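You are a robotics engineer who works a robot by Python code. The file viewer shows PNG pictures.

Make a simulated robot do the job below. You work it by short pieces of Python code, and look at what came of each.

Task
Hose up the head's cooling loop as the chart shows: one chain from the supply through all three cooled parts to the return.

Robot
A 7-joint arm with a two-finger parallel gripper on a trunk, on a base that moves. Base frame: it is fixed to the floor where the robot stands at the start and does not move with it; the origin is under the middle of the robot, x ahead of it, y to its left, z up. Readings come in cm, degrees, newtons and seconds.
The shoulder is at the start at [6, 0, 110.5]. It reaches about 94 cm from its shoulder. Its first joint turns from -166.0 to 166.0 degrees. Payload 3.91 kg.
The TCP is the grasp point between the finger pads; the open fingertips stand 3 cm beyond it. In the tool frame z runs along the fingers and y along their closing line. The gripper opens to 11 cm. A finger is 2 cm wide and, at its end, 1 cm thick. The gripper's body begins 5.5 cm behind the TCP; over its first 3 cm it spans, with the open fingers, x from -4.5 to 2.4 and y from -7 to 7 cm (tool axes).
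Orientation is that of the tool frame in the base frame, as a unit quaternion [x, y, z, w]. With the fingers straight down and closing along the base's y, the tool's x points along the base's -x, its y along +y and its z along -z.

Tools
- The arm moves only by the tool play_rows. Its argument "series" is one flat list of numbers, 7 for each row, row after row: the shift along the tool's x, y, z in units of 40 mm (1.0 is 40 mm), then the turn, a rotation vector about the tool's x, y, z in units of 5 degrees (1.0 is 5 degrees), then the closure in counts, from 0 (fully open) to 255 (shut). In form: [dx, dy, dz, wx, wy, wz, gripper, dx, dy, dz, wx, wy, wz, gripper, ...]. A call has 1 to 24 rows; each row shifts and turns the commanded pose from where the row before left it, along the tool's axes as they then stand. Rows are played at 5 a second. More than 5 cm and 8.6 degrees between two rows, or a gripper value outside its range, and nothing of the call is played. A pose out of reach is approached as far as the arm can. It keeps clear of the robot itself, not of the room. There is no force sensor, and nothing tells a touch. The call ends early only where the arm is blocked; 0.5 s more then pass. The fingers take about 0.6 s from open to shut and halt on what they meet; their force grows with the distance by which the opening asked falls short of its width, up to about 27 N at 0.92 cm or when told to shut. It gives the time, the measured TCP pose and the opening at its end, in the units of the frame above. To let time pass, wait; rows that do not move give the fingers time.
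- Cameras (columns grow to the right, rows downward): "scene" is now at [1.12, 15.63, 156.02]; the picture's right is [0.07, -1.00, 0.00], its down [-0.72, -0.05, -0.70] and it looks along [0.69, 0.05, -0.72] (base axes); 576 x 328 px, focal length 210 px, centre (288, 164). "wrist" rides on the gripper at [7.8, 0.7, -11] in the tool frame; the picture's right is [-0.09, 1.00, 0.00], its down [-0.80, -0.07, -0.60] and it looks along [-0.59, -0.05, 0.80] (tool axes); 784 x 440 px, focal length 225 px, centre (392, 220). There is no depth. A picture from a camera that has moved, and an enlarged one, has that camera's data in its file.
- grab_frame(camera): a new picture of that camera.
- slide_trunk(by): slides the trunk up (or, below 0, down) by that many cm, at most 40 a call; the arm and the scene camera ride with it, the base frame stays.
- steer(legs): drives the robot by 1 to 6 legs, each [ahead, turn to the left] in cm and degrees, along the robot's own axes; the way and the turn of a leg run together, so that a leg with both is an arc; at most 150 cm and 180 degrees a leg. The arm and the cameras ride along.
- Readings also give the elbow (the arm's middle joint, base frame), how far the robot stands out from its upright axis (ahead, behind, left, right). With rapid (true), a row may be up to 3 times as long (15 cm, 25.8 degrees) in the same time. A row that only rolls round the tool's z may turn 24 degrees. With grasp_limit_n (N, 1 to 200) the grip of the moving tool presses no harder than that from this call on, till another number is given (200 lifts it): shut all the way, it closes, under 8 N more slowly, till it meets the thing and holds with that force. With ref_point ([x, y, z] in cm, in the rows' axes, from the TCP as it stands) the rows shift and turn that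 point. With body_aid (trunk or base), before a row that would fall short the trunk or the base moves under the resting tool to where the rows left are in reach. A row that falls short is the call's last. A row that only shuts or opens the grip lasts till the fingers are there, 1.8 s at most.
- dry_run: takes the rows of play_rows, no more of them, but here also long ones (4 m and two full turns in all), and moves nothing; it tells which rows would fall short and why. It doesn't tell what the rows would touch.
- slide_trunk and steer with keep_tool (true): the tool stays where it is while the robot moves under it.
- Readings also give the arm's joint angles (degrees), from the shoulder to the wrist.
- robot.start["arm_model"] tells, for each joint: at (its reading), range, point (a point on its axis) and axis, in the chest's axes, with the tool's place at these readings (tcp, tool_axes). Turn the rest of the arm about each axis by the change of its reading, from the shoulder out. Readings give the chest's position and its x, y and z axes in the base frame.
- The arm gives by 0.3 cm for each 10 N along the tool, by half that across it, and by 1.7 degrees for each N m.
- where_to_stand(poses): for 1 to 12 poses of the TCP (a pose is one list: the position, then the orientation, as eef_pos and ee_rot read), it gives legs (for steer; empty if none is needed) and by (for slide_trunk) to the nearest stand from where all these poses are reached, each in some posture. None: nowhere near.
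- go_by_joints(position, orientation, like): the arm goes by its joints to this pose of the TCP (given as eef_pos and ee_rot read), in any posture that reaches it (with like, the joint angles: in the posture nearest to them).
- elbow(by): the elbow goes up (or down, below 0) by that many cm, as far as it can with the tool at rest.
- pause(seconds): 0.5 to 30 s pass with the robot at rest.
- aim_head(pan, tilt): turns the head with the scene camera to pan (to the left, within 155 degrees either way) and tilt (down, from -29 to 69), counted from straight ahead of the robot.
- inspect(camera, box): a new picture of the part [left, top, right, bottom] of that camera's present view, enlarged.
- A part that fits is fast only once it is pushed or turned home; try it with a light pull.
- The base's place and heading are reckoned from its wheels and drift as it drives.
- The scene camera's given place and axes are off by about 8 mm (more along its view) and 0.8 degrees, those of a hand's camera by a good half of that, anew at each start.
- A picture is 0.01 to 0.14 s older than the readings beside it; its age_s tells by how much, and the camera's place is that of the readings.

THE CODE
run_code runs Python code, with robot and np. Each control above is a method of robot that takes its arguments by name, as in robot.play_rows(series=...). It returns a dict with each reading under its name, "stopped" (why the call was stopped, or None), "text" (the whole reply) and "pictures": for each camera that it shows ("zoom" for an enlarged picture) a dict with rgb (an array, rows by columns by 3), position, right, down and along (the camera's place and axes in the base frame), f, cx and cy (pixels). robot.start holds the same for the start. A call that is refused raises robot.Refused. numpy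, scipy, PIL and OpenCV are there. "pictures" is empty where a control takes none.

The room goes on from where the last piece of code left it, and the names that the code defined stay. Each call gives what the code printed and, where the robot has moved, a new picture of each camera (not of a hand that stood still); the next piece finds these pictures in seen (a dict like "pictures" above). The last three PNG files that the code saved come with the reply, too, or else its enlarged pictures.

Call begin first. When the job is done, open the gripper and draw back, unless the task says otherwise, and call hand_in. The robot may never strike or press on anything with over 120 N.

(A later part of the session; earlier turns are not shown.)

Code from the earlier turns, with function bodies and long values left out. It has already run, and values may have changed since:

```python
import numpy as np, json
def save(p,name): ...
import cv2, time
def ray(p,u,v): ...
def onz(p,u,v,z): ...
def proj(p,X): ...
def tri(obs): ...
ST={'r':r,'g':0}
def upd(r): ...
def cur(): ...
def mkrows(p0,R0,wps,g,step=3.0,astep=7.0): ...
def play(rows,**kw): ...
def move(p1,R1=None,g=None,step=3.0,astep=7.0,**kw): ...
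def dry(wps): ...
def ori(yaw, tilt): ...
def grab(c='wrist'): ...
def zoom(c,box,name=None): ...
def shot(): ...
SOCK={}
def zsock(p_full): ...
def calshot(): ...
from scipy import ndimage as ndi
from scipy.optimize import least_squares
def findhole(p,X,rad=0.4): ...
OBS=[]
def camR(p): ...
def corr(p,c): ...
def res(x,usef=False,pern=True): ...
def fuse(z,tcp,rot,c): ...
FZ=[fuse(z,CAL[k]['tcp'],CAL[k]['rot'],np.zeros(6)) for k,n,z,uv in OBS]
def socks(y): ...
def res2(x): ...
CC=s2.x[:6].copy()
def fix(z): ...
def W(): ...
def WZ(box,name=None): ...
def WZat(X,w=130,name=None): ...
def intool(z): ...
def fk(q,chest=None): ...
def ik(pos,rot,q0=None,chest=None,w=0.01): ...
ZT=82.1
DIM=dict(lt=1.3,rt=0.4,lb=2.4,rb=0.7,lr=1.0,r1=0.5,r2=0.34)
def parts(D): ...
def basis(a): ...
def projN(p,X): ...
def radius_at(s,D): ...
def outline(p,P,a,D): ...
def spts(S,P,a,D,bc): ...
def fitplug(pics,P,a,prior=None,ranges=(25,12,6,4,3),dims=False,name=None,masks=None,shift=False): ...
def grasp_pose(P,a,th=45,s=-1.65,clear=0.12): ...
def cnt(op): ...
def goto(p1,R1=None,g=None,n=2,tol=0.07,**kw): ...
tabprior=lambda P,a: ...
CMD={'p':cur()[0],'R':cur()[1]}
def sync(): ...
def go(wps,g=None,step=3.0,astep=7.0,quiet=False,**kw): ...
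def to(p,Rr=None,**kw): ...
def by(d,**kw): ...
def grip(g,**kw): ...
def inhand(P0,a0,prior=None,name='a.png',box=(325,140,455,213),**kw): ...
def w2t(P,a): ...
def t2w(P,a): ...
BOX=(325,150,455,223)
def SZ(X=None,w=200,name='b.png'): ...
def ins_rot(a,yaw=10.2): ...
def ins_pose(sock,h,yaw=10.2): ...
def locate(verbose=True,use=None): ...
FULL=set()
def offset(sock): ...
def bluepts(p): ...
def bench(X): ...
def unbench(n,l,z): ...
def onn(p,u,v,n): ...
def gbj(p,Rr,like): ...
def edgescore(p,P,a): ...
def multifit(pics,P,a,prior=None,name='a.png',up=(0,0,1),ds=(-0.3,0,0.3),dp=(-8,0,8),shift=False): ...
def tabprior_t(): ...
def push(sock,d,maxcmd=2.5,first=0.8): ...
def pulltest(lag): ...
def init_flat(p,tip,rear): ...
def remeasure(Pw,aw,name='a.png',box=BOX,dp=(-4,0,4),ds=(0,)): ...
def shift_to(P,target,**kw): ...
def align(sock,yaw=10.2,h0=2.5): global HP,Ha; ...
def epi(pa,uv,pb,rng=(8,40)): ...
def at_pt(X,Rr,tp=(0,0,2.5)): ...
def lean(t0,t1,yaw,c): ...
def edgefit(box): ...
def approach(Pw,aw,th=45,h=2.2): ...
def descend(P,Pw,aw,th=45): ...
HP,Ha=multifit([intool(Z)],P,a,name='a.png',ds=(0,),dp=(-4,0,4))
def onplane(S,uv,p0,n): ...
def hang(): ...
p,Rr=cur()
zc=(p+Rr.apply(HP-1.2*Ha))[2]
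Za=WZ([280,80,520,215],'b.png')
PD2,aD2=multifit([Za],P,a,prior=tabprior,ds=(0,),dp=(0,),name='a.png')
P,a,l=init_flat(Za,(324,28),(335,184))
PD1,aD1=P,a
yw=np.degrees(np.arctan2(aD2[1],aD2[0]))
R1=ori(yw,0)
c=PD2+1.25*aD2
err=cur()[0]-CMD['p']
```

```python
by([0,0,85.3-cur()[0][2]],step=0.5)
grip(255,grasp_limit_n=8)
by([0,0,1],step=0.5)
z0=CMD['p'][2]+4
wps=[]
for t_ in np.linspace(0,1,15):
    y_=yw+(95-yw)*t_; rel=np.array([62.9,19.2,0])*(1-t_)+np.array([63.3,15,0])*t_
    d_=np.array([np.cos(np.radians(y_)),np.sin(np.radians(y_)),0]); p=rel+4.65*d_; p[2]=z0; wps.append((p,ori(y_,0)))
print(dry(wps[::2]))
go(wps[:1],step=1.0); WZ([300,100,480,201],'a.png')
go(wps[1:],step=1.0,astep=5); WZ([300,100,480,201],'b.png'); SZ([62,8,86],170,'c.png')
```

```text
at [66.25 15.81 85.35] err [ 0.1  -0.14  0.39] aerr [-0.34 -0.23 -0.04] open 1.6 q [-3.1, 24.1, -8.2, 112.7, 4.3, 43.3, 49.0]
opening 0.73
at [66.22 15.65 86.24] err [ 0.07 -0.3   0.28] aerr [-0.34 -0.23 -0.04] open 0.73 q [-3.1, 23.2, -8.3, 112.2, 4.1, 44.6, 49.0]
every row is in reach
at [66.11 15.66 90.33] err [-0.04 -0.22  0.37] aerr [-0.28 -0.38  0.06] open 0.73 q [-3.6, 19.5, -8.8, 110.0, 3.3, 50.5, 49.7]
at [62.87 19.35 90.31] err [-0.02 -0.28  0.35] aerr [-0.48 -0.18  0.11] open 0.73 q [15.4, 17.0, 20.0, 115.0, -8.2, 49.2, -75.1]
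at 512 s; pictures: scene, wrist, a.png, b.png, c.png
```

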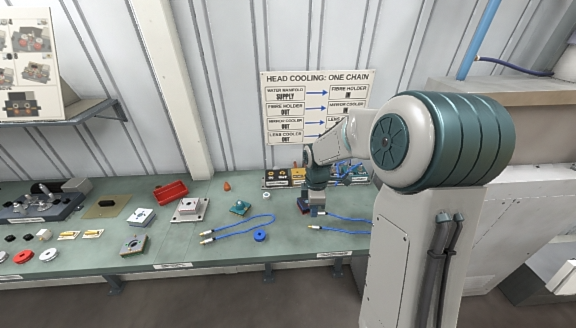

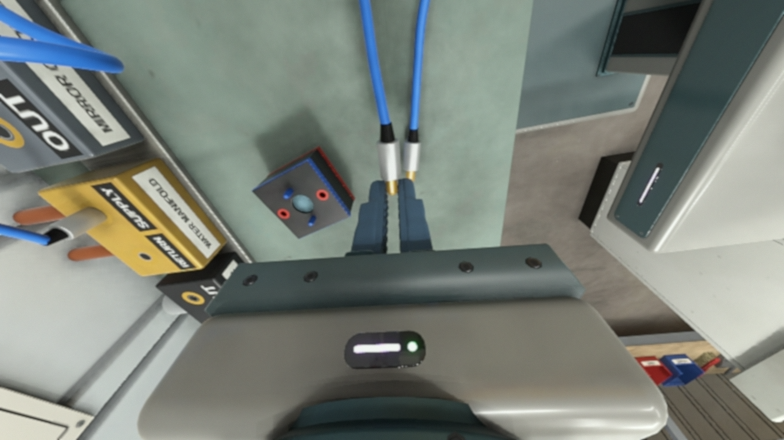

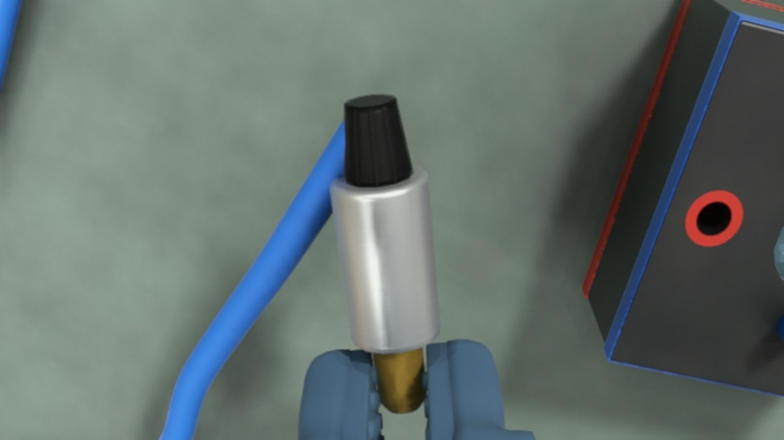

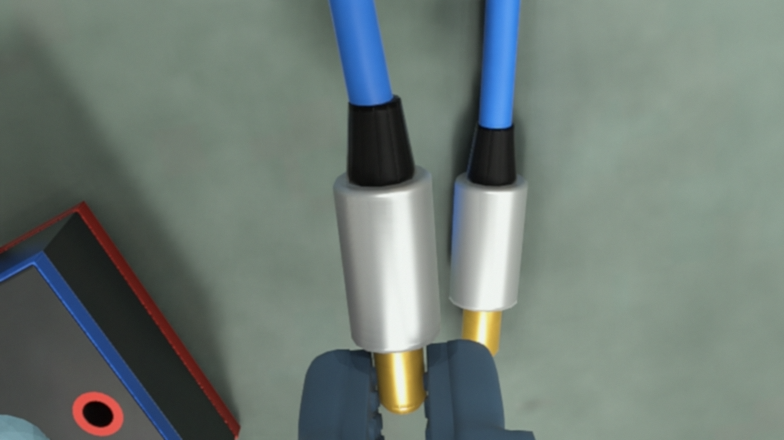

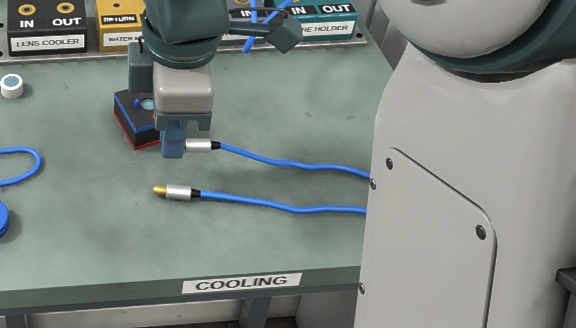

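```python
to([64.3,18.5,86.2],step=0.6)
to([65.2,18,85.4],step=0.4)
by([0,0,85.33-cur()[0][2]],step=0.3)
grip(cnt(1.6),grasp_limit_n=200); upd(robot.pause(seconds=0.5))
Za=WZ([300,100,480,201],'a.png')
by([0,0,6],step=1.2)
```

```text
at [64.36 18.34 86.47] err [ 0.06 -0.16  0.27] aerr [-0.4  -0.1   0.11] open 0.73 q [15.6, 22.1, 18.4, 114.9, -10.5, 44.4, -75.1]
at [65.43 18.11 86.35] err [0.23 0.11 0.95] aerr [-0.39 -0.26  0.11] open 0.72 q [15.9, 23.4, 18.3, 113.1, -10.7, 44.8, -75.7]
at [65.45 18.12 86.33] err [0.25 0.12 1.95] aerr [-0.47 -0.34  0.11] open 0.72 q [15.6, 23.7, 18.1, 112.9, -11.0, 44.9, -75.3]
opening 1.56
at [65.1  17.87 90.75] err [-0.1  -0.13  0.37] aerr [-0.55 -0.43  0.11] open 1.63 q [16.9, 19.0, 19.3, 111.1, -8.7, 51.0, -77.4]
at 519 s; pictures: scene, wrist, a.png
```

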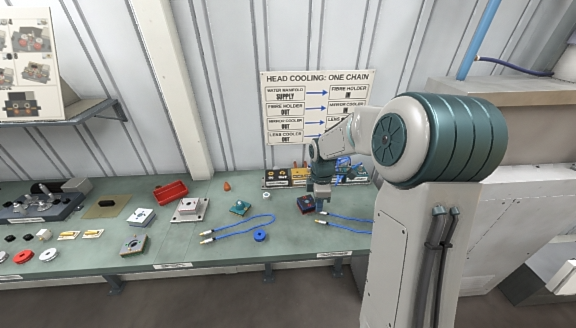

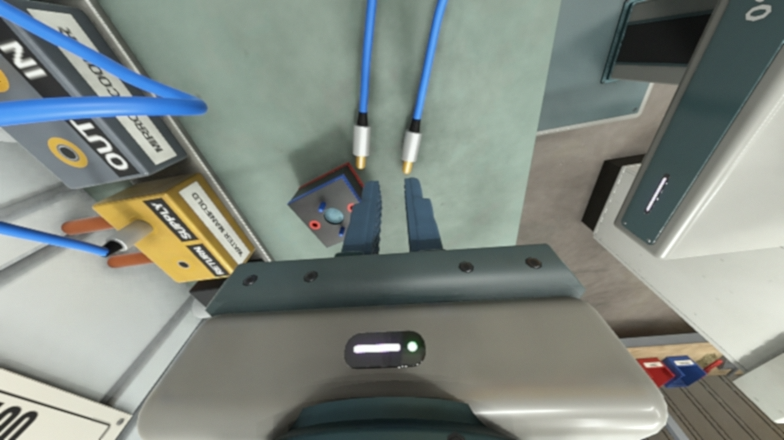

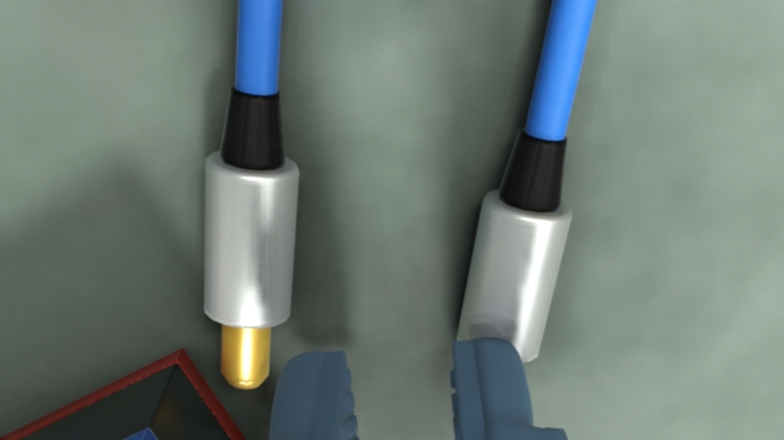

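```python
Za=WZ([300,90,480,191],'b.png')
def kp(uv): return ((np.array(uv)-[300,90])*784/180)
P,a,l=init_flat(Za,kp((362,168)),kp((363,112))); PD2,aD2=multifit([Za],P,a,prior=tabprior,ds=(-.2,0,.2),dp=(0,),name='a.png'); print(l,PD2,aD2)
P,a,l=init_flat(Za,kp((406.5,173)),kp((416,119))); PD1,aD1=multifit([Za],P,a,prior=tabprior,ds=(-.2,0,.2),dp=(0,),name=None); print(l,PD1,aD1)
Wa=W(); print('cube corner',onz(Wa,348,162,ZT),'red ring',onz(Wa,315,225,85.93),'C tip',)
```

```text
scores [np.float64(1.73), np.float64(1.72), np.float64(1.72)]
4.670167165368144 [67.94 16.95 82.76] [0.12 0.99 0.02]
scores [np.float64(1.67), np.float64(1.66), np.float64(1.66)]
4.652920136285147 [63.75 17.43 82.76] [0.15 0.99 0.01]
cube corner [69.31 17.95 82.1 ] red ring [72.17 22.37 85.93] C tip
at 519 s; pictures: b.png, a.png
```

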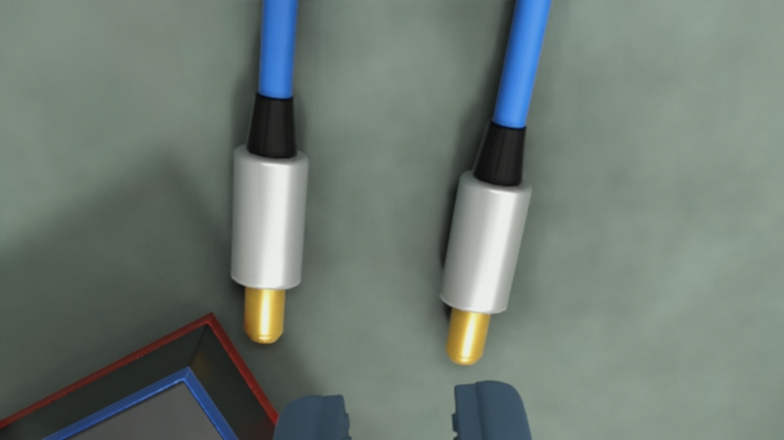

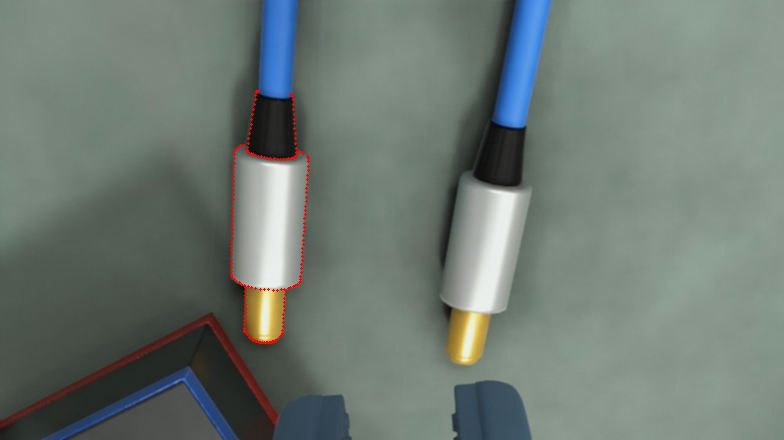

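```python
sync()
pg,Rg=grasp_pose(PD2,aD2)
go([(np.array([60,17,94.]),ori(60,0)),(np.array([59,17,94.]),ori(-20,0)),(np.array([60,15,93.]),ori(-90,-25)),(pg+[-5,0,3.5],Rg)],g=cnt(2.3),step=2,astep=6)
P,a,PD2,aD2=approach(PD2,aD2,h=2.4)
SZ([70,12,88],120,'b.png')
```

```text
at [62.68 13.9  88.59] err [ 0.13 -0.01  0.04] aerr [ 0.17 -0.04  0.02] open 2.29 q [25.6, 22.5, -0.3, 121.8, 55.1, 59.2, 42.3]
at [67.59 14.07 87.37] err [ 0.16  0.14 -0.04] aerr [0.07 0.16 0.19] open 2.29 q [24.2, 28.9, 0.0, 112.9, 54.6, 59.8, 45.6]
scores [np.float64(1.69), np.float64(1.69), np.float64(1.67)]
tool [-1.18  0.11  5.22] [0.71 0.   0.7 ] world [68.03 16.9  82.84] [0.12 0.99 0.01]
at 528 s; pictures: scene, wrist, a.png, b.png
```

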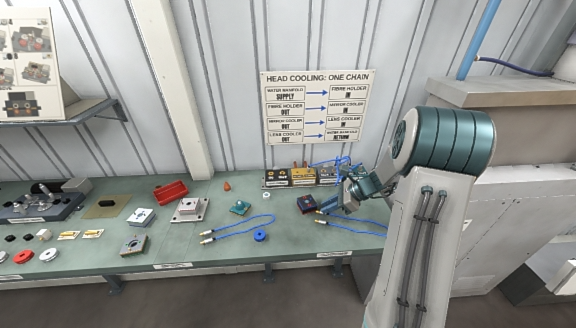

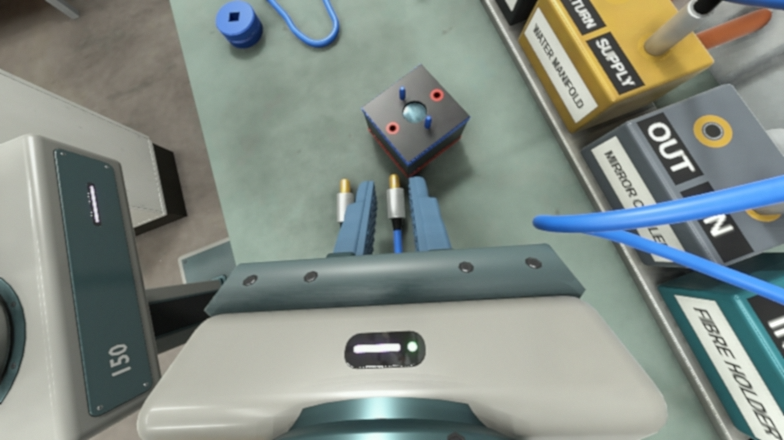

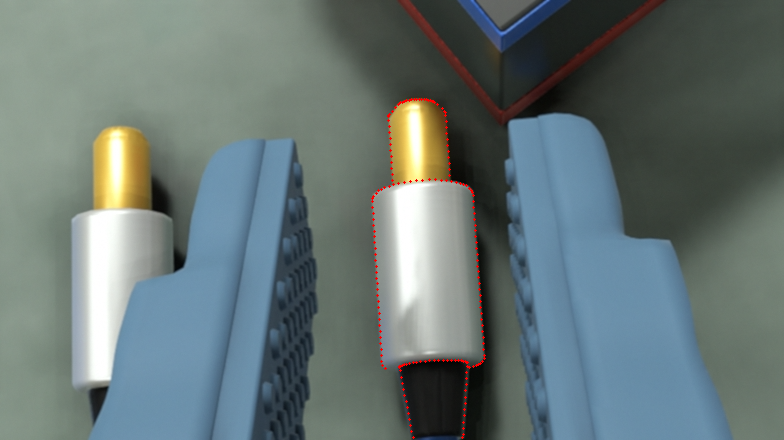

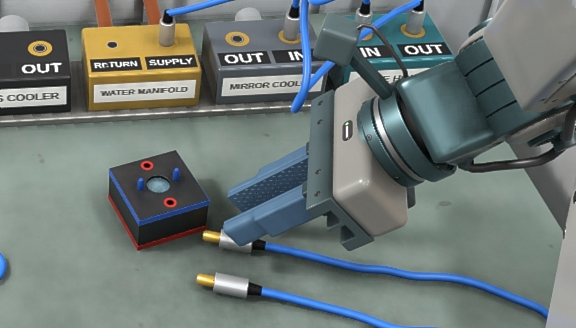

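```python
P,a,PD2,aD2=descend(P,PD2,aD2)
assert abs(cur()[0][2]-CMD['p'][2])<0.35
grip(cnt(1.7)); grip(255)
by([-0.8,-0.6,1.5],step=0.6); by([0,0,3.5],step=1.0)
Z=WZ(BOX); HP,Ha=multifit([intool(Z)],P,a,name='b.png',ds=(0,),dp=(-4,0,4)); print(HP,Ha,ST['r']['opening'])
```

```text
at [67.66 13.74 84.98] err [ 0.17  0.03 -0.11] aerr [0.33 0.33 0.3 ] open 2.29 q [24.7, 31.7, 0.3, 113.0, 55.7, 58.2, 42.8]
target [ 0.61 -0.    3.73]
scores [np.float64(1.66), np.float64(1.66), np.float64(1.66)]
tool [ 0.63 -0.06  3.76] [0.71 0.   0.7 ] world [67.97 16.84 82.78] [0.13 0.99 0.01]
opening 1.72
opening 1.28
at [66.82 13.17 86.64] err [0.13 0.06 0.05] aerr [0.3  0.3  0.38] open 1.28 q [25.2, 29.3, -0.3, 114.1, 54.7, 59.6, 43.5]
at [66.83 13.08 89.88] err [ 0.14 -0.03 -0.21] aerr [0.15 0.31 0.38] open 1.28 q [24.8, 25.6, -0.9, 112.9, 52.6, 62.7, 47.8]
scores [np.float64(1.63), np.float64(1.63), np.float64(1.63)]
[0.7  0.02 3.65] [ 0.7  -0.    0.72] 1.28
at 534 s; pictures: scene, wrist, a.png, b.png
```

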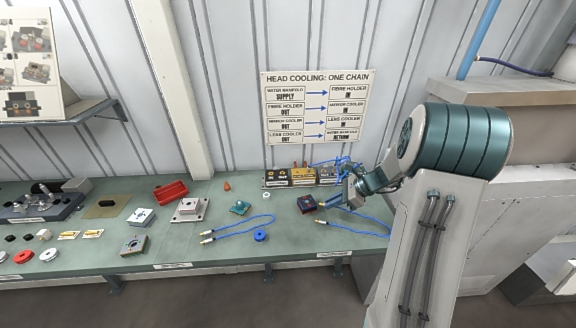

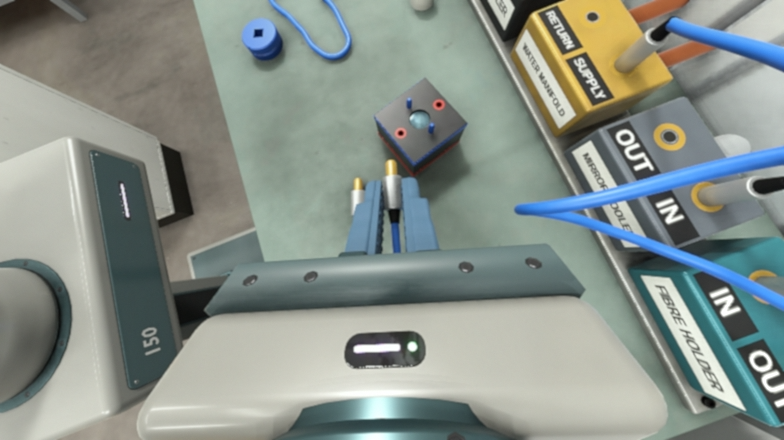

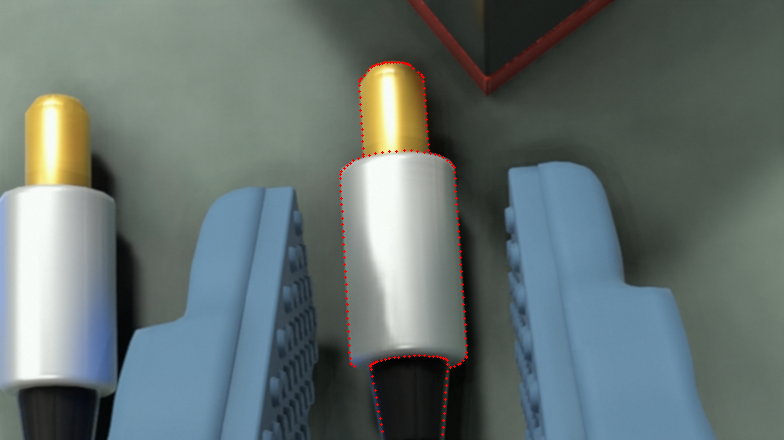

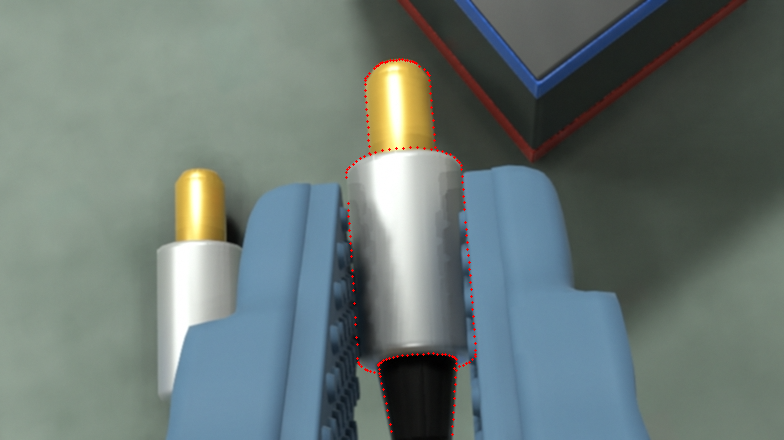

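```python
def plug_at(X,Rr): return np.array(X,float)-Rr.apply(HP+Ha*DIM['lt'])
Ri=ins_rot(Ha,-20)
R1=ori(-75,-5); R2=ori(-40,28)
go([(plug_at([64,18,86.5],R1),R1),(plug_at([64.5,16.5,85.7],R2),R2),(plug_at([66,15,85.7],Ri),Ri)],step=1.0,astep=4)
SZ([70,8,88],170,'a.png')
to(plug_at([74,14.5,85.7],Ri),step=0.8)
SZ([74,8,88],170,'b.png')
to(plug_at([80,14.8,85.9],Ri),step=0.8)
SZ([74,8,88],170,'c.png')
```

```text
at [64.15 15.67 89.93] err [ 0.08  0.01 -0.13] aerr [0.19 0.57 0.4 ] open 1.28 q [-28.4, 9.9, -22.2, 138.6, -100.9, 21.7, 132.9]
at [72.23 15.2  89.85] err [ 0.16  0.04 -0.21] aerr [0.35 0.02 0.37] open 1.28 q [-23.9, 19.2, -23.3, 125.6, -94.4, 15.5, 124.2]
at [78.15 15.52 90.08] err [ 0.08  0.06 -0.18] aerr [0.15 0.06 0.28] open 1.28 q [-18.1, 25.5, -19.7, 114.4, -77.2, 14.3, 105.7]
at 547 s; pictures: scene, wrist, a.png, b.png, c.png
```

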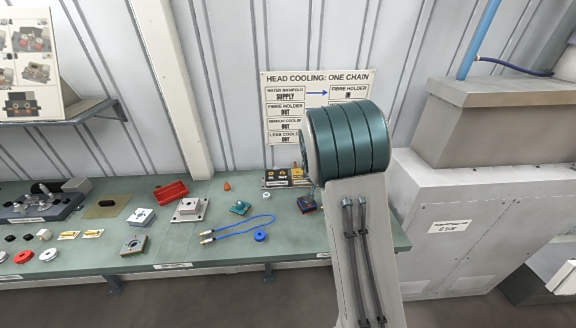

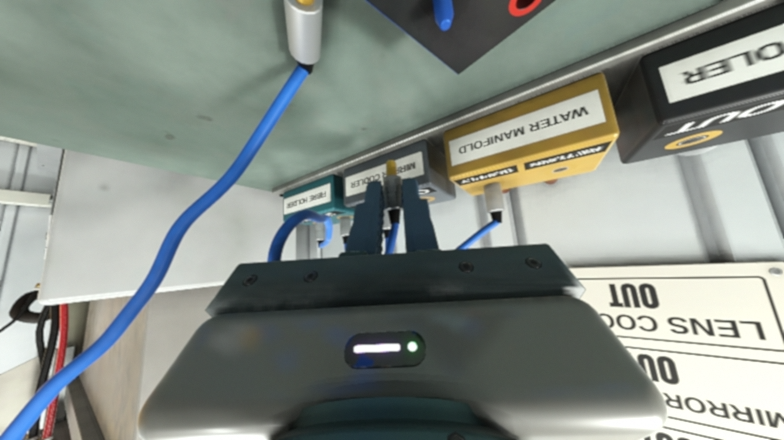

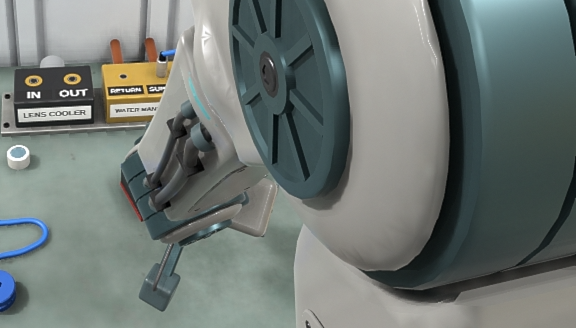

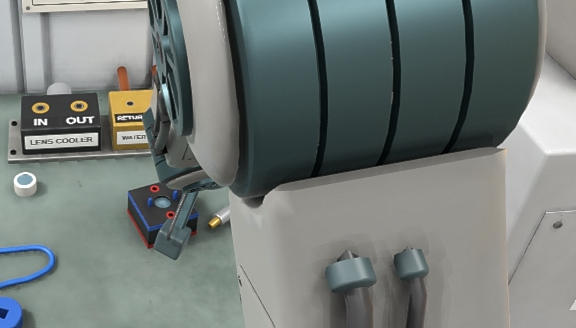

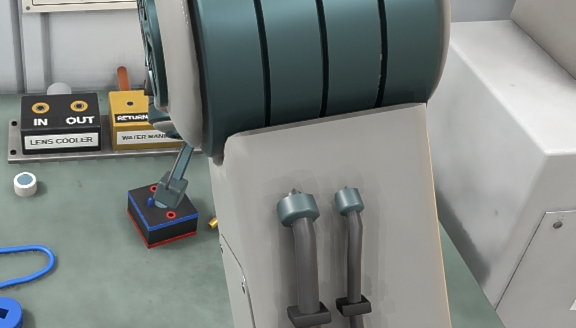

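```python
print(ST['r']['elbow'])
r=upd(robot.elbow(by=4)); print(r['elbow'],r['joint angles'],r['eef_pos'])
r=upd(robot.elbow(by=-4)); print(r['elbow'],r['joint angles'],r['eef_pos'])
SZ([74,8,92],190,'c.png')
```

```text
[38.33, 18.55, 128.21]
[38.69, 18.65, 128.16] [-18.2, 25.5, -19.8, 114.4, -77.3, 14.2, 105.9] [78.17, 15.52, 90.04]
[43.48, 0.47, 124.66] [41.6, 36.8, 56.3, 114.3, -99.1, 48.1, 107.9] [78.22, 15.44, 90.09]
at 550 s; pictures: scene, wrist, c.png
```

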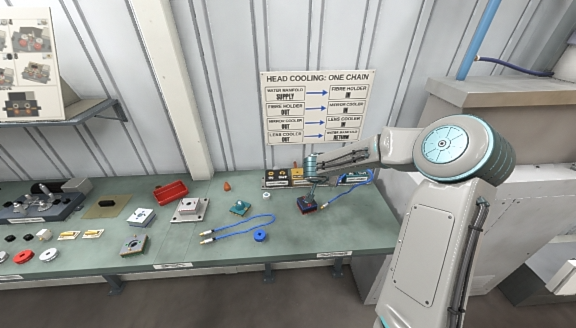

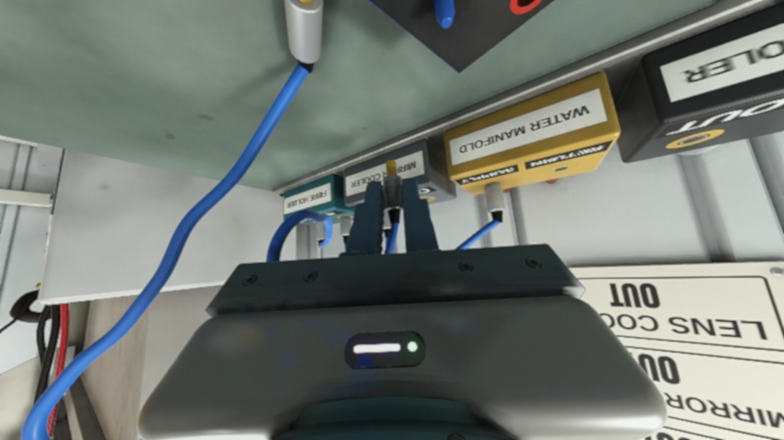

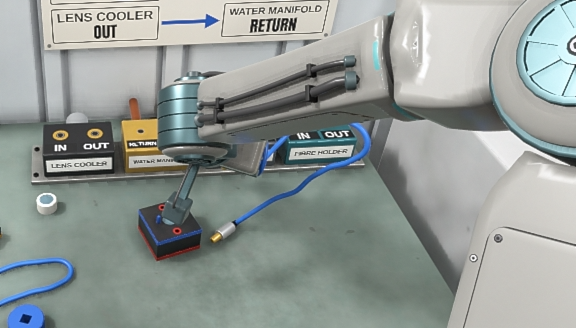

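```python
to(plug_at([80.5,14.9,88.8],Ri),step=0.8)
to(plug_at([84.5,15.2,88.8],Ri),step=0.8)
WZ([270,100,510,235],'c.png')
d=align('Mout',yaw=-20,h0=1.7)
SZ([74,8,92],190,'c.png')
```

```text
at [78.77 15.61 92.96] err [ 0.2   0.05 -0.2 ] aerr [0.42 0.05 0.53] open 1.28 q [42.4, 34.3, 57.7, 111.9, -93.4, 47.5, 102.3]
at [82.83 15.96 92.82] err [ 0.26  0.1  -0.34] aerr [0.21 0.04 0.43] open 1.28 q [39.3, 39.4, 56.4, 103.8, -92.7, 49.4, 97.1]
at [85.71 16.13 92.99] err [ 0.15  0.1  -0.17] aerr [ 0.23 -0.07  0.33] open 1.28 q [36.7, 42.7, 54.9, 97.4, -91.7, 50.1, 93.0]
scores [np.float64(1.75), np.float64(1.75), np.float64(1.75)]
inhand [0.65 0.02 3.77] [0.71 0.   0.7 ] before [0.7  0.02 3.65] [ 0.7  -0.    0.72]
at [85.61 16.28 92.61] err [ 0.14  0.2  -0.25] aerr [0.37 0.43 0.3 ] open 1.28 q [36.3, 42.7, 54.5, 97.8, -92.4, 50.3, 93.7]
holes ['Mout', 'Ret'] dx [ 0.   -0.09  0.06 -0.01 -0.   -0.02] res 0.04317645026770833
tip-socket [0.11 0.14 1.19] axis [-0.42  0.36]
at [85.66 16.08 91.61] err [ 0.33  0.13 -0.41] aerr [0.34 0.48 0.42] open 1.28 q [36.1, 43.2, 53.8, 98.4, -93.6, 49.8, 94.9]
holes ['Ret'] dx [ 0.04  0.06  0.12  0.09 -0.01 -0.03] res 0.03378303698360696
tip-socket [0.2  0.1  0.24] axis [-0.47  0.42]
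holes ['Ret'] dx [ 0.02  0.02  0.05  0.04 -0.01 -0.01] res 0.016056054032503653
tip-socket [-0.23 -0.09  0.31] axis [-0.42  0.41]
at 559 s; pictures: scene, wrist, a.png, b.png, c.png
```

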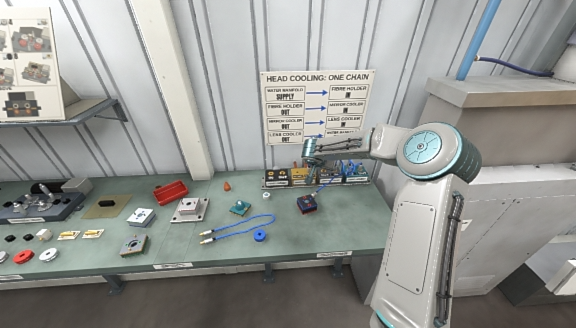

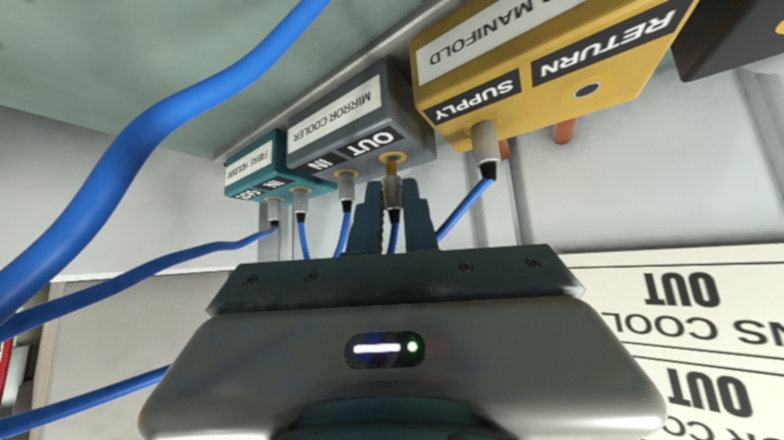

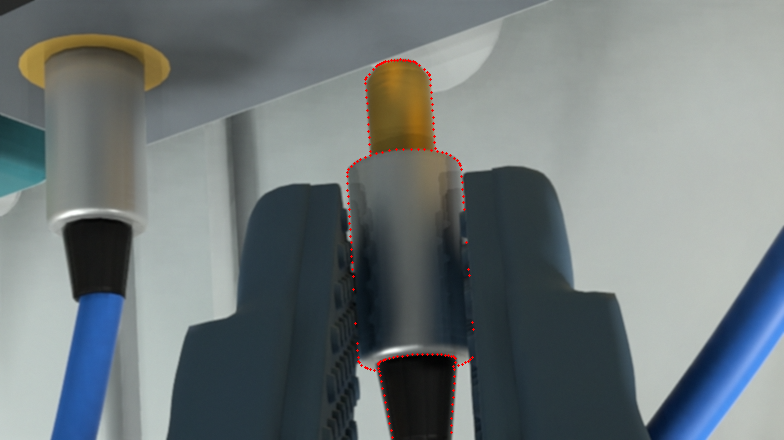

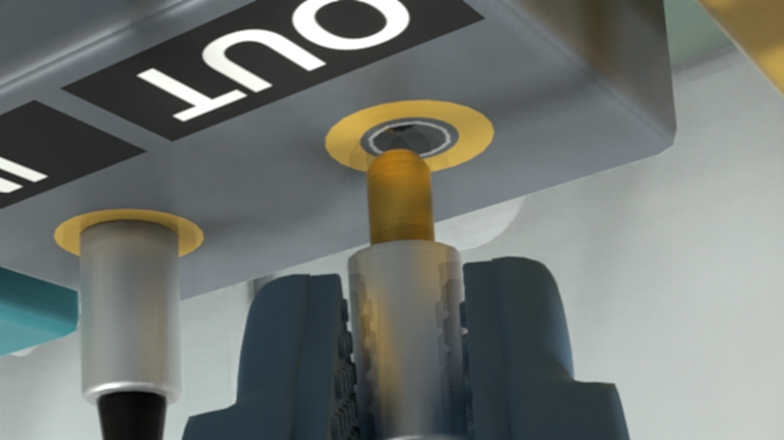

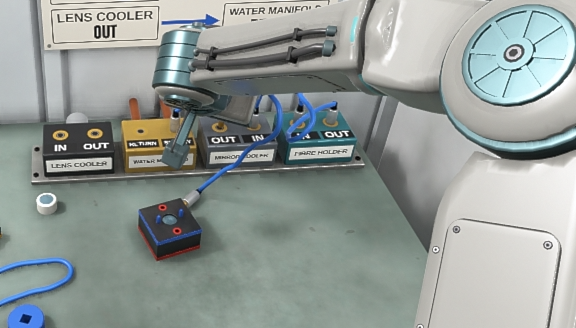

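```python
def ringpts(Z,X,Rr,up,rg=12):
    im=cv2.GaussianBlur(np.asarray(Z['rgb']).astype(np.float32),(0,0),0.8); yel=(im[...,0]+im[...,1])/2-im[...,2]
    _,b,c=basis(np.array(up,float)); ph=np.linspace(0,2*np.pi,72,endpoint=False); Dd=np.cos(ph)[:,None]*b+np.sin(ph)[:,None]*c
    uv=projN(Z,X+Rr*Dd); t=np.roll(uv,-1,0)-np.roll(uv,1,0); n=np.c_[t[:,1],-t[:,0]]; n/=np.linalg.norm(n,axis=1)[:,None]
    n*=np.sign(((uv-uv.mean(0))*n).sum(1))[:,None]
    ts=np.arange(-rg,rg+.01,0.25); G=uv[:,None]+ts[None,:,None]*n[:,None]-0.5
    V=ndi.map_coordinates(yel,[G[...,1],G[...,0]],order=1,mode='nearest'); g=V[:,:-8]-V[:,8:]; j=g.argmax(1); st=g[np.arange(72),j]
    ok=st>0.5*np.median(st); return Dd[ok],(uv+ts[4:-4][j][:,None]*n)[ok],n[ok]
def ringfit(Z,X,Rr,up,freeR=False):
    X=np.array(X,float)
    for rg in (18,8,4):
        Dd,T,n=ringpts(Z,X,Rr,up,rg)
        if freeR: f=lambda x: ((projN(Z,X+np.r_[x[:2],0]+(Rr+x[2])*Dd)-T)*n).sum(1)
        else: f=lambda x: ((projN(Z,X+x+Rr*Dd)-T)*n).sum(1)
        s=least_squares(f,np.zeros(3),loss='cauchy',f_scale=max(.5,rg/8),x_scale=0.1)
        if freeR: X=X+np.r_[s.x[:2],0]; Rr+=s.x[2]
        else: X=X+s.x
    return X,Rr
rs=[ringfit(fz,SOCK[n],1.0,[0,0,1],True)[1] for (k,n,z,uv),fz in [(o,corr(f_,CC)) for o,f_ in zip(OBS,FZ)] if n in('Fin','Min','Mout','Lout')]
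RING=np.median(rs); print(RING,np.std(rs))
def offset2(sock):
    Z=WZ([325,125,455,198]); p,Rr=cur(); Xt,up=w2t(SOCK[sock],np.array([0,0,1.]))
    X,_=ringfit(intool(Z),Xt,RING,up); d=Rr.apply(HP+Ha*DIM['lt']-X); print('ring: tip-socket',d,'by readings',Rr.apply(HP+Ha*DIM['lt']-Xt)); return d
d=offset2('Mout')
```

```text
1.0413221346684196 0.004459970598600333
ring: tip-socket [-0.21 -0.1   0.32] by readings [-0.25 -0.11  0.26]
at 559 s; pictures: 1137_zoom.png
```

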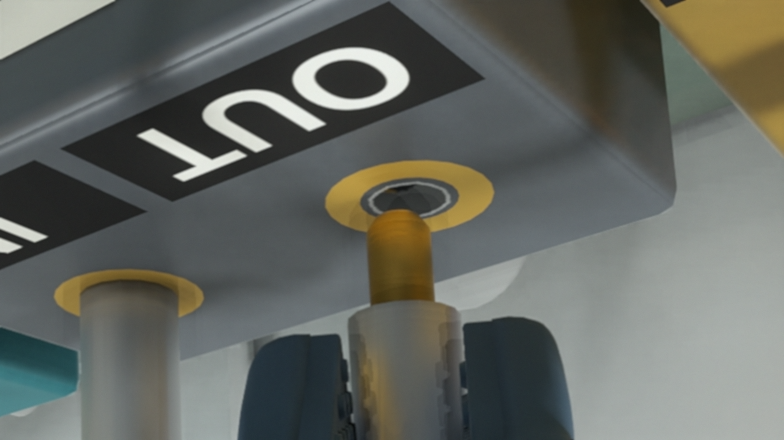

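```python
HP=np.array([0.645,0.02,3.77]); Ha=np.array([0.71,0,0.705]); Ha/=np.linalg.norm(Ha)
for i in range(4):
    d=offset2('Mout')
    if np.hypot(d[0]+0.02,d[1])<0.07: break
    by([-0.7*(d[0]+0.02),-0.7*d[1],0],quiet=True)
WZ([325,135,455,208],'b.png')
assert np.hypot(d[0]+0.02,d[1])<0.11
d,lag=push('Mout',d)
```

```text
ring: tip-socket [-0.15 -0.12  0.3 ] by readings [-0.2  -0.13  0.24]
ring: tip-socket [-0.09  0.    0.28] by readings [-0.05  0.07  0.28]
cmd -0.52 depth [-0.11 -0.01 -0.23] lag 0.30 open 1.28
cmd -0.80 depth [-0.05  0.01 -0.62] lag 0.19 open 1.28
cmd -1.08 depth [ 0.05  0.06 -0.75] lag 0.33 open 1.28
cmd -1.36 depth [-0.    0.04 -0.83] lag 0.53 open 1.28
cmd -1.64 depth [-0.07  0.01 -0.88] lag 0.76 open 1.28
cmd -1.92 depth [-0.06  0.02 -1.3 ] lag 0.62 open 1.28
at 566 s; pictures: scene, wrist, b.png, a.png
```

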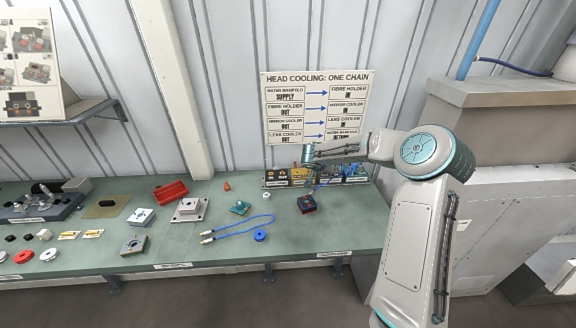

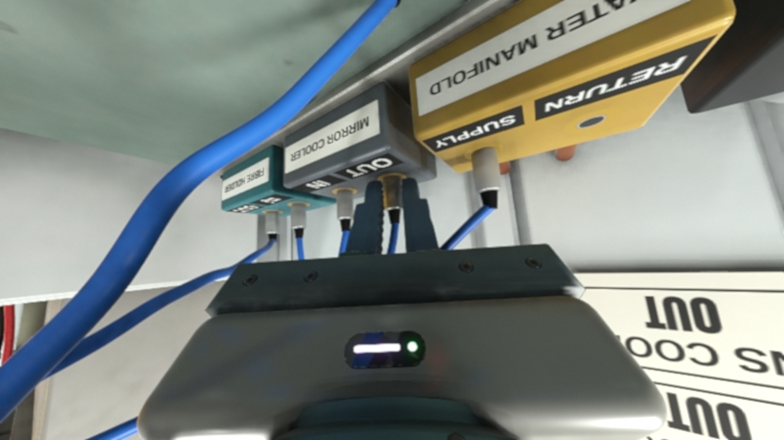

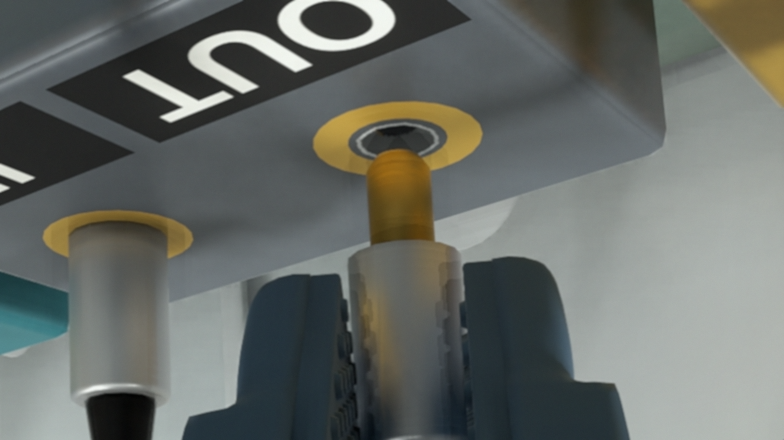

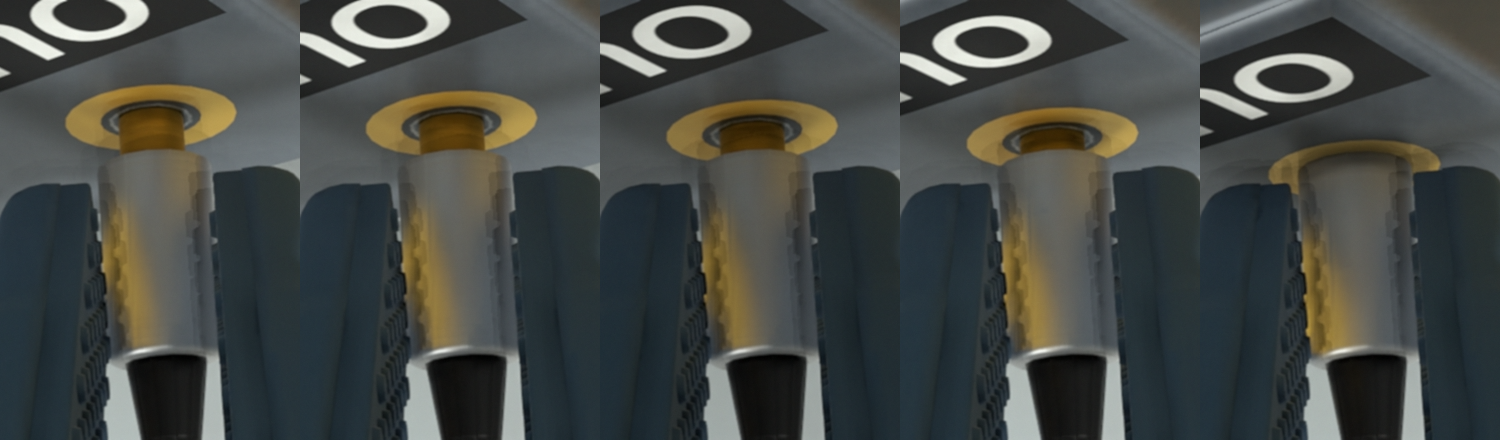

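```python
pulltest(lag)
grip(cnt(2.4)); FULL.add('Mout')
by(CMD['R'].apply([0,0,-4]),step=0.8)
by([-5,4,3],step=1.2)
to([68,24,99],ori(-25,15),step=1.5,astep=4)
Wa=W(); Za=WZat([74,17,84],200,'b.png')
SZ([76,12,92],150,'c.png')
```

```text
at [85.42 16.04 90.3 ] err [ 0.23  0.1  -0.44] aerr [0.33 0.43 0.4 ] open 1.28 q [35.7, 44.2, 53.0, 99.4, -95.8, 49.6, 97.3]
opening 2.46
at [82.76 16.99 93.04] err [ 0.22  0.08 -0.24] aerr [0.33 0.22 0.32] open 2.46 q [37.8, 39.4, 56.1, 103.6, -93.1, 50.4, 98.1]
at [77.68 20.86 96.11] err [ 0.14 -0.05 -0.17] aerr [0.33 0.17 0.3 ] open 2.46 q [37.0, 31.9, 59.7, 109.4, -87.4, 52.7, 101.0]
at [68.21 23.88 98.81] err [ 0.21 -0.12 -0.19] aerr [0.26 0.24 0.45] open 2.46 q [46.2, 32.3, 76.3, 103.7, -48.6, 67.9, 80.4]
at 575 s; pictures: scene, wrist, a.png, b.png, c.png
```

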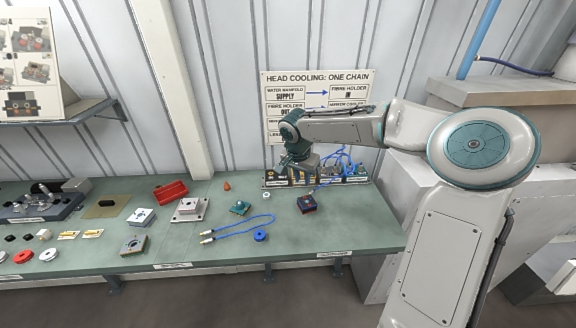

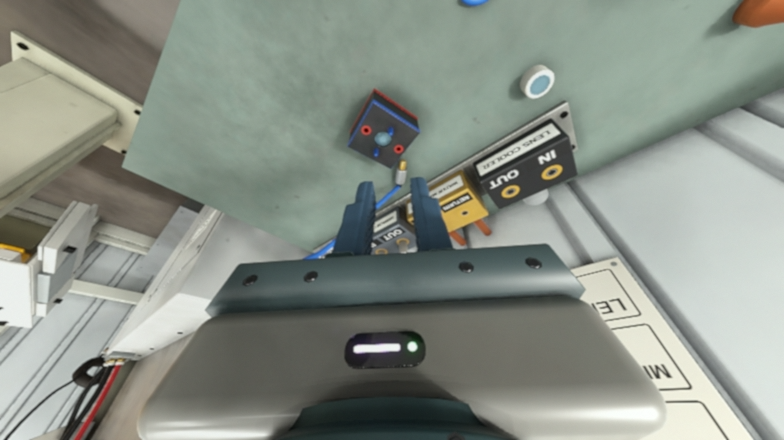

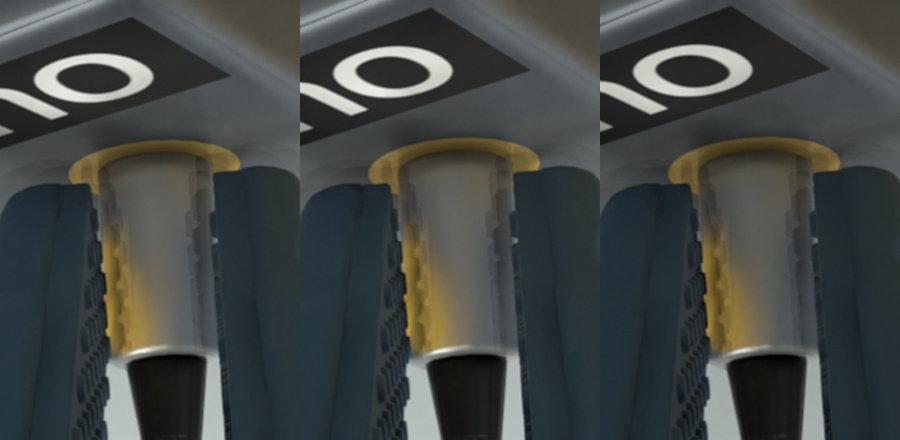

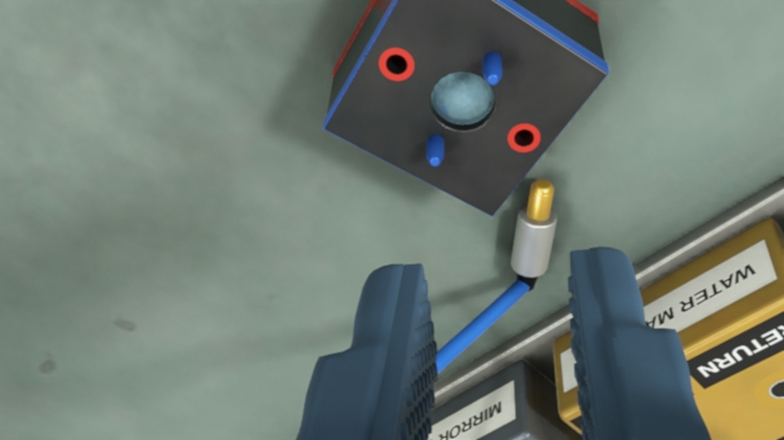

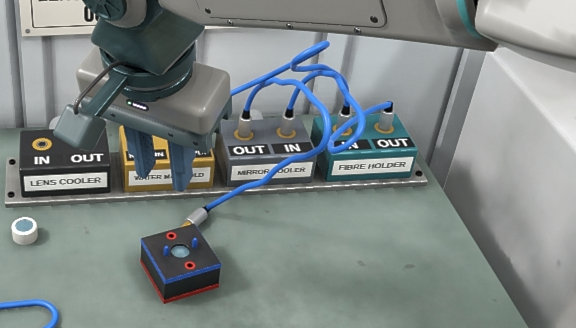

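```python
t=onz(Za,542,184,ZT+.72); b=onz(Za,527,284,ZT+.72); print(t,b,np.linalg.norm(t-b))
P,a,l=init_flat(Za,(542,186),(527,282)); PD1,aD1=multifit([Za],P,a,prior=tabprior,ds=(-.3,0,.3),dp=(-5,0,5),name='a.png'); print(PD1,aD1,bench(PD1))
print('cube corners',onz(Za,493,215,85.95),onz(Za,608,72,85.95),onz(Za,324,128,85.95))
yw=np.degrees(np.arctan2(-aD1[1],-aD1[0])); print(yw)
R1=ori(yw,0); c=PD1-1.15*aD1; sync()
to([c[0]-2,c[1]+1,92],R1,g=cnt(2.1),step=1.5,astep=4)
to([c[0],c[1],88.5],R1,step=1.0)
P,a,PD1,aD1=remeasure(PD1,aD1,name='b.png',box=(325,135,455,208),ds=(-.3,0,.3))
```

```text
[75.89 21.65 82.82] [79.64 19.06 82.82] 4.5537245433047895
scores [np.float64(1.61), np.float64(1.61), np.float64(1.61), np.float64(1.61), np.float64(1.61), np.float64(1.61), np.float64(1.6), np.float64(1.6), np.float64(1.6)]
[77.03 20.86 82.91] [-0.82  0.56  0.12] [-9.32 23.19 82.91]
cube corners [74.01 20.73 85.95] [71.48 25.7  85.95] [69.01 18.18 85.95]
-34.426873656392225
at [75.91 21.17 92.02] err [-0.07 -0.05  0.02] aerr [ 0.11 -0.03 -0.12] open 2.07 q [38.2, 49.4, 65.9, 85.7, -45.9, 74.9, 77.8]
at [77.89 20.33 88.46] err [-0.09  0.11 -0.04] aerr [ 0.    0.   -0.12] open 2.07 q [37.0, 53.6, 63.6, 83.4, -48.8, 73.3, 76.7]
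scores [np.float64(1.84), np.float64(1.82), np.float64(1.82), np.float64(1.56), np.float64(1.56), np.float64(1.55), np.float64(1.23), np.float64(1.22), np.float64(1.18)]
tool [1.22 0.09 5.61] [ 1.    0.02 -0.01] world [76.93 21.1  82.85] [-0.81  0.58  0.01]
at 578 s; pictures: scene, wrist, a.png, b.png
```

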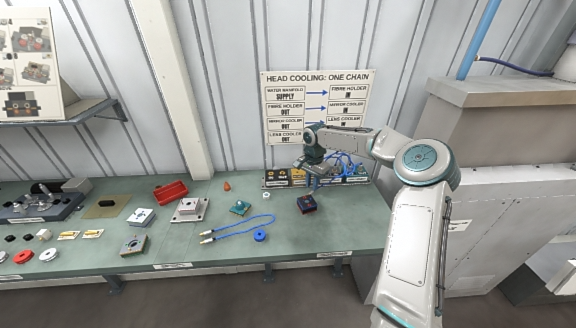

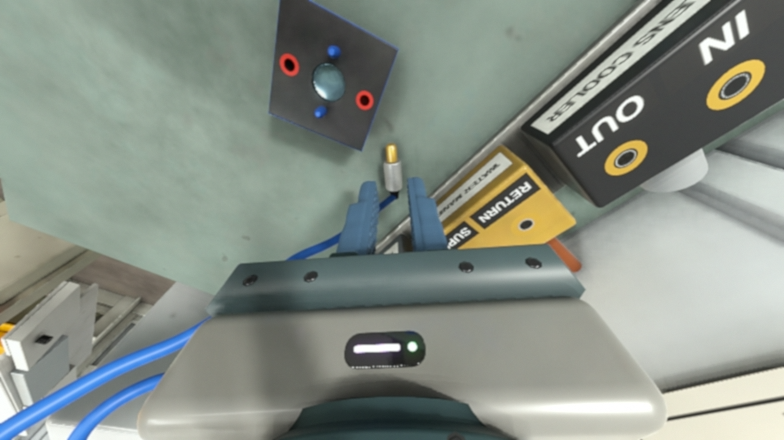

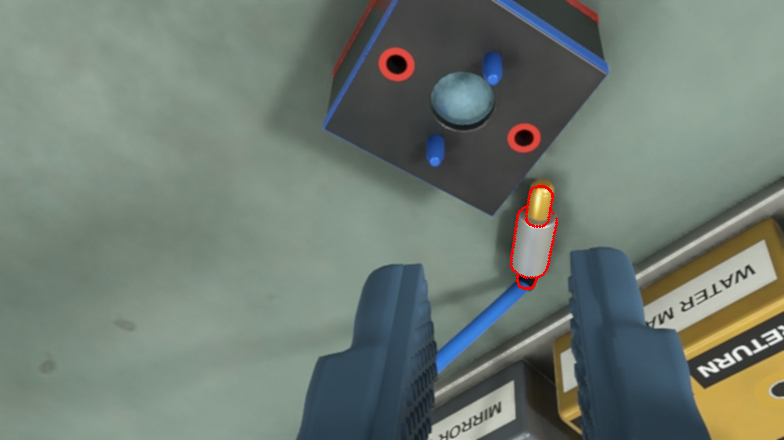

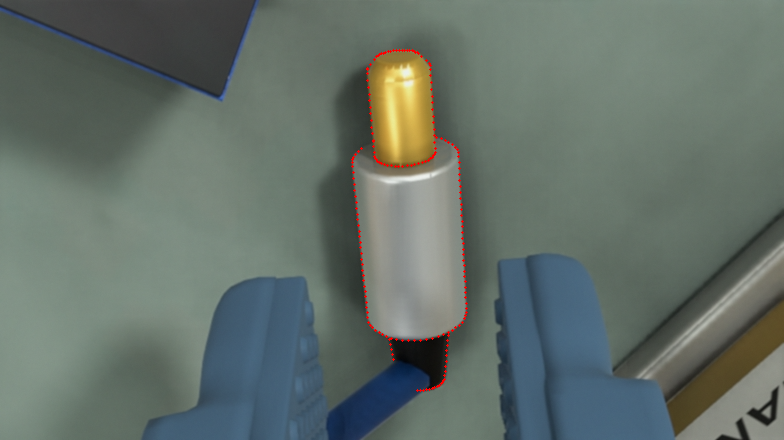

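```python
d=cur()[1].apply(P-np.array([1.22,0.02,2.56])); by(d,step=0.6)
assert abs(cur()[0][2]-CMD['p'][2])<0.3
grip(255,grasp_limit_n=10)
by([0.5,-0.5,7],step=1.0)
Z=WZ(BOX); HP,Ha=multifit([intool(Z)],[1.22,0.02,2.56],[1,0,0],name='a.png',dp=(-4,0,4)); print(HP,Ha)
R1=ori(10.16,0)
to([68,15,93],ori(-10,0),step=1.0,astep=4)
SZ([72,12,92],170,'b.png')
to(unbench(-35.6,19.5,88),R1,step=1.0,astep=4)
SZ([68,12,90],190,'c.png')
```

```text
at [77.97 20.29 85.51] err [-0.04  0.02  0.06] aerr [ 0.11 -0.03 -0.12] open 2.07 q [36.7, 55.8, 62.4, 85.0, -51.0, 70.6, 78.2]
opening 1.3
at [78.43 19.77 92.61] err [-0.08 -0.    0.16] aerr [ 0.11 -0.03 -0.12] open 1.3 q [37.2, 51.7, 65.4, 79.4, -46.9, 77.9, 74.3]
scores [np.float64(1.7), np.float64(1.7), np.float64(1.69), np.float64(1.69), np.float64(1.69), np.float64(1.68), np.float64(1.37), np.float64(1.36), np.float64(1.25)]
[1.15 0.02 2.68] [ 1.   -0.01 -0.02]
at [67.89 15.   93.16] err [-0.11  0.    0.16] aerr [ 0.09 -0.24  0.02] open 1.34 q [58.2, 44.1, 78.6, 104.7, -46.1, 71.5, 55.0]
at [51.67 12.6  88.01] err [-0.15  0.01  0.01] aerr [-0.01  0.11 -0.18] open 1.34 q [82.4, 42.5, 96.3, 137.5, -50.5, 60.5, 47.9]
at 591 s; pictures: scene, wrist, a.png, b.png, c.png
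```

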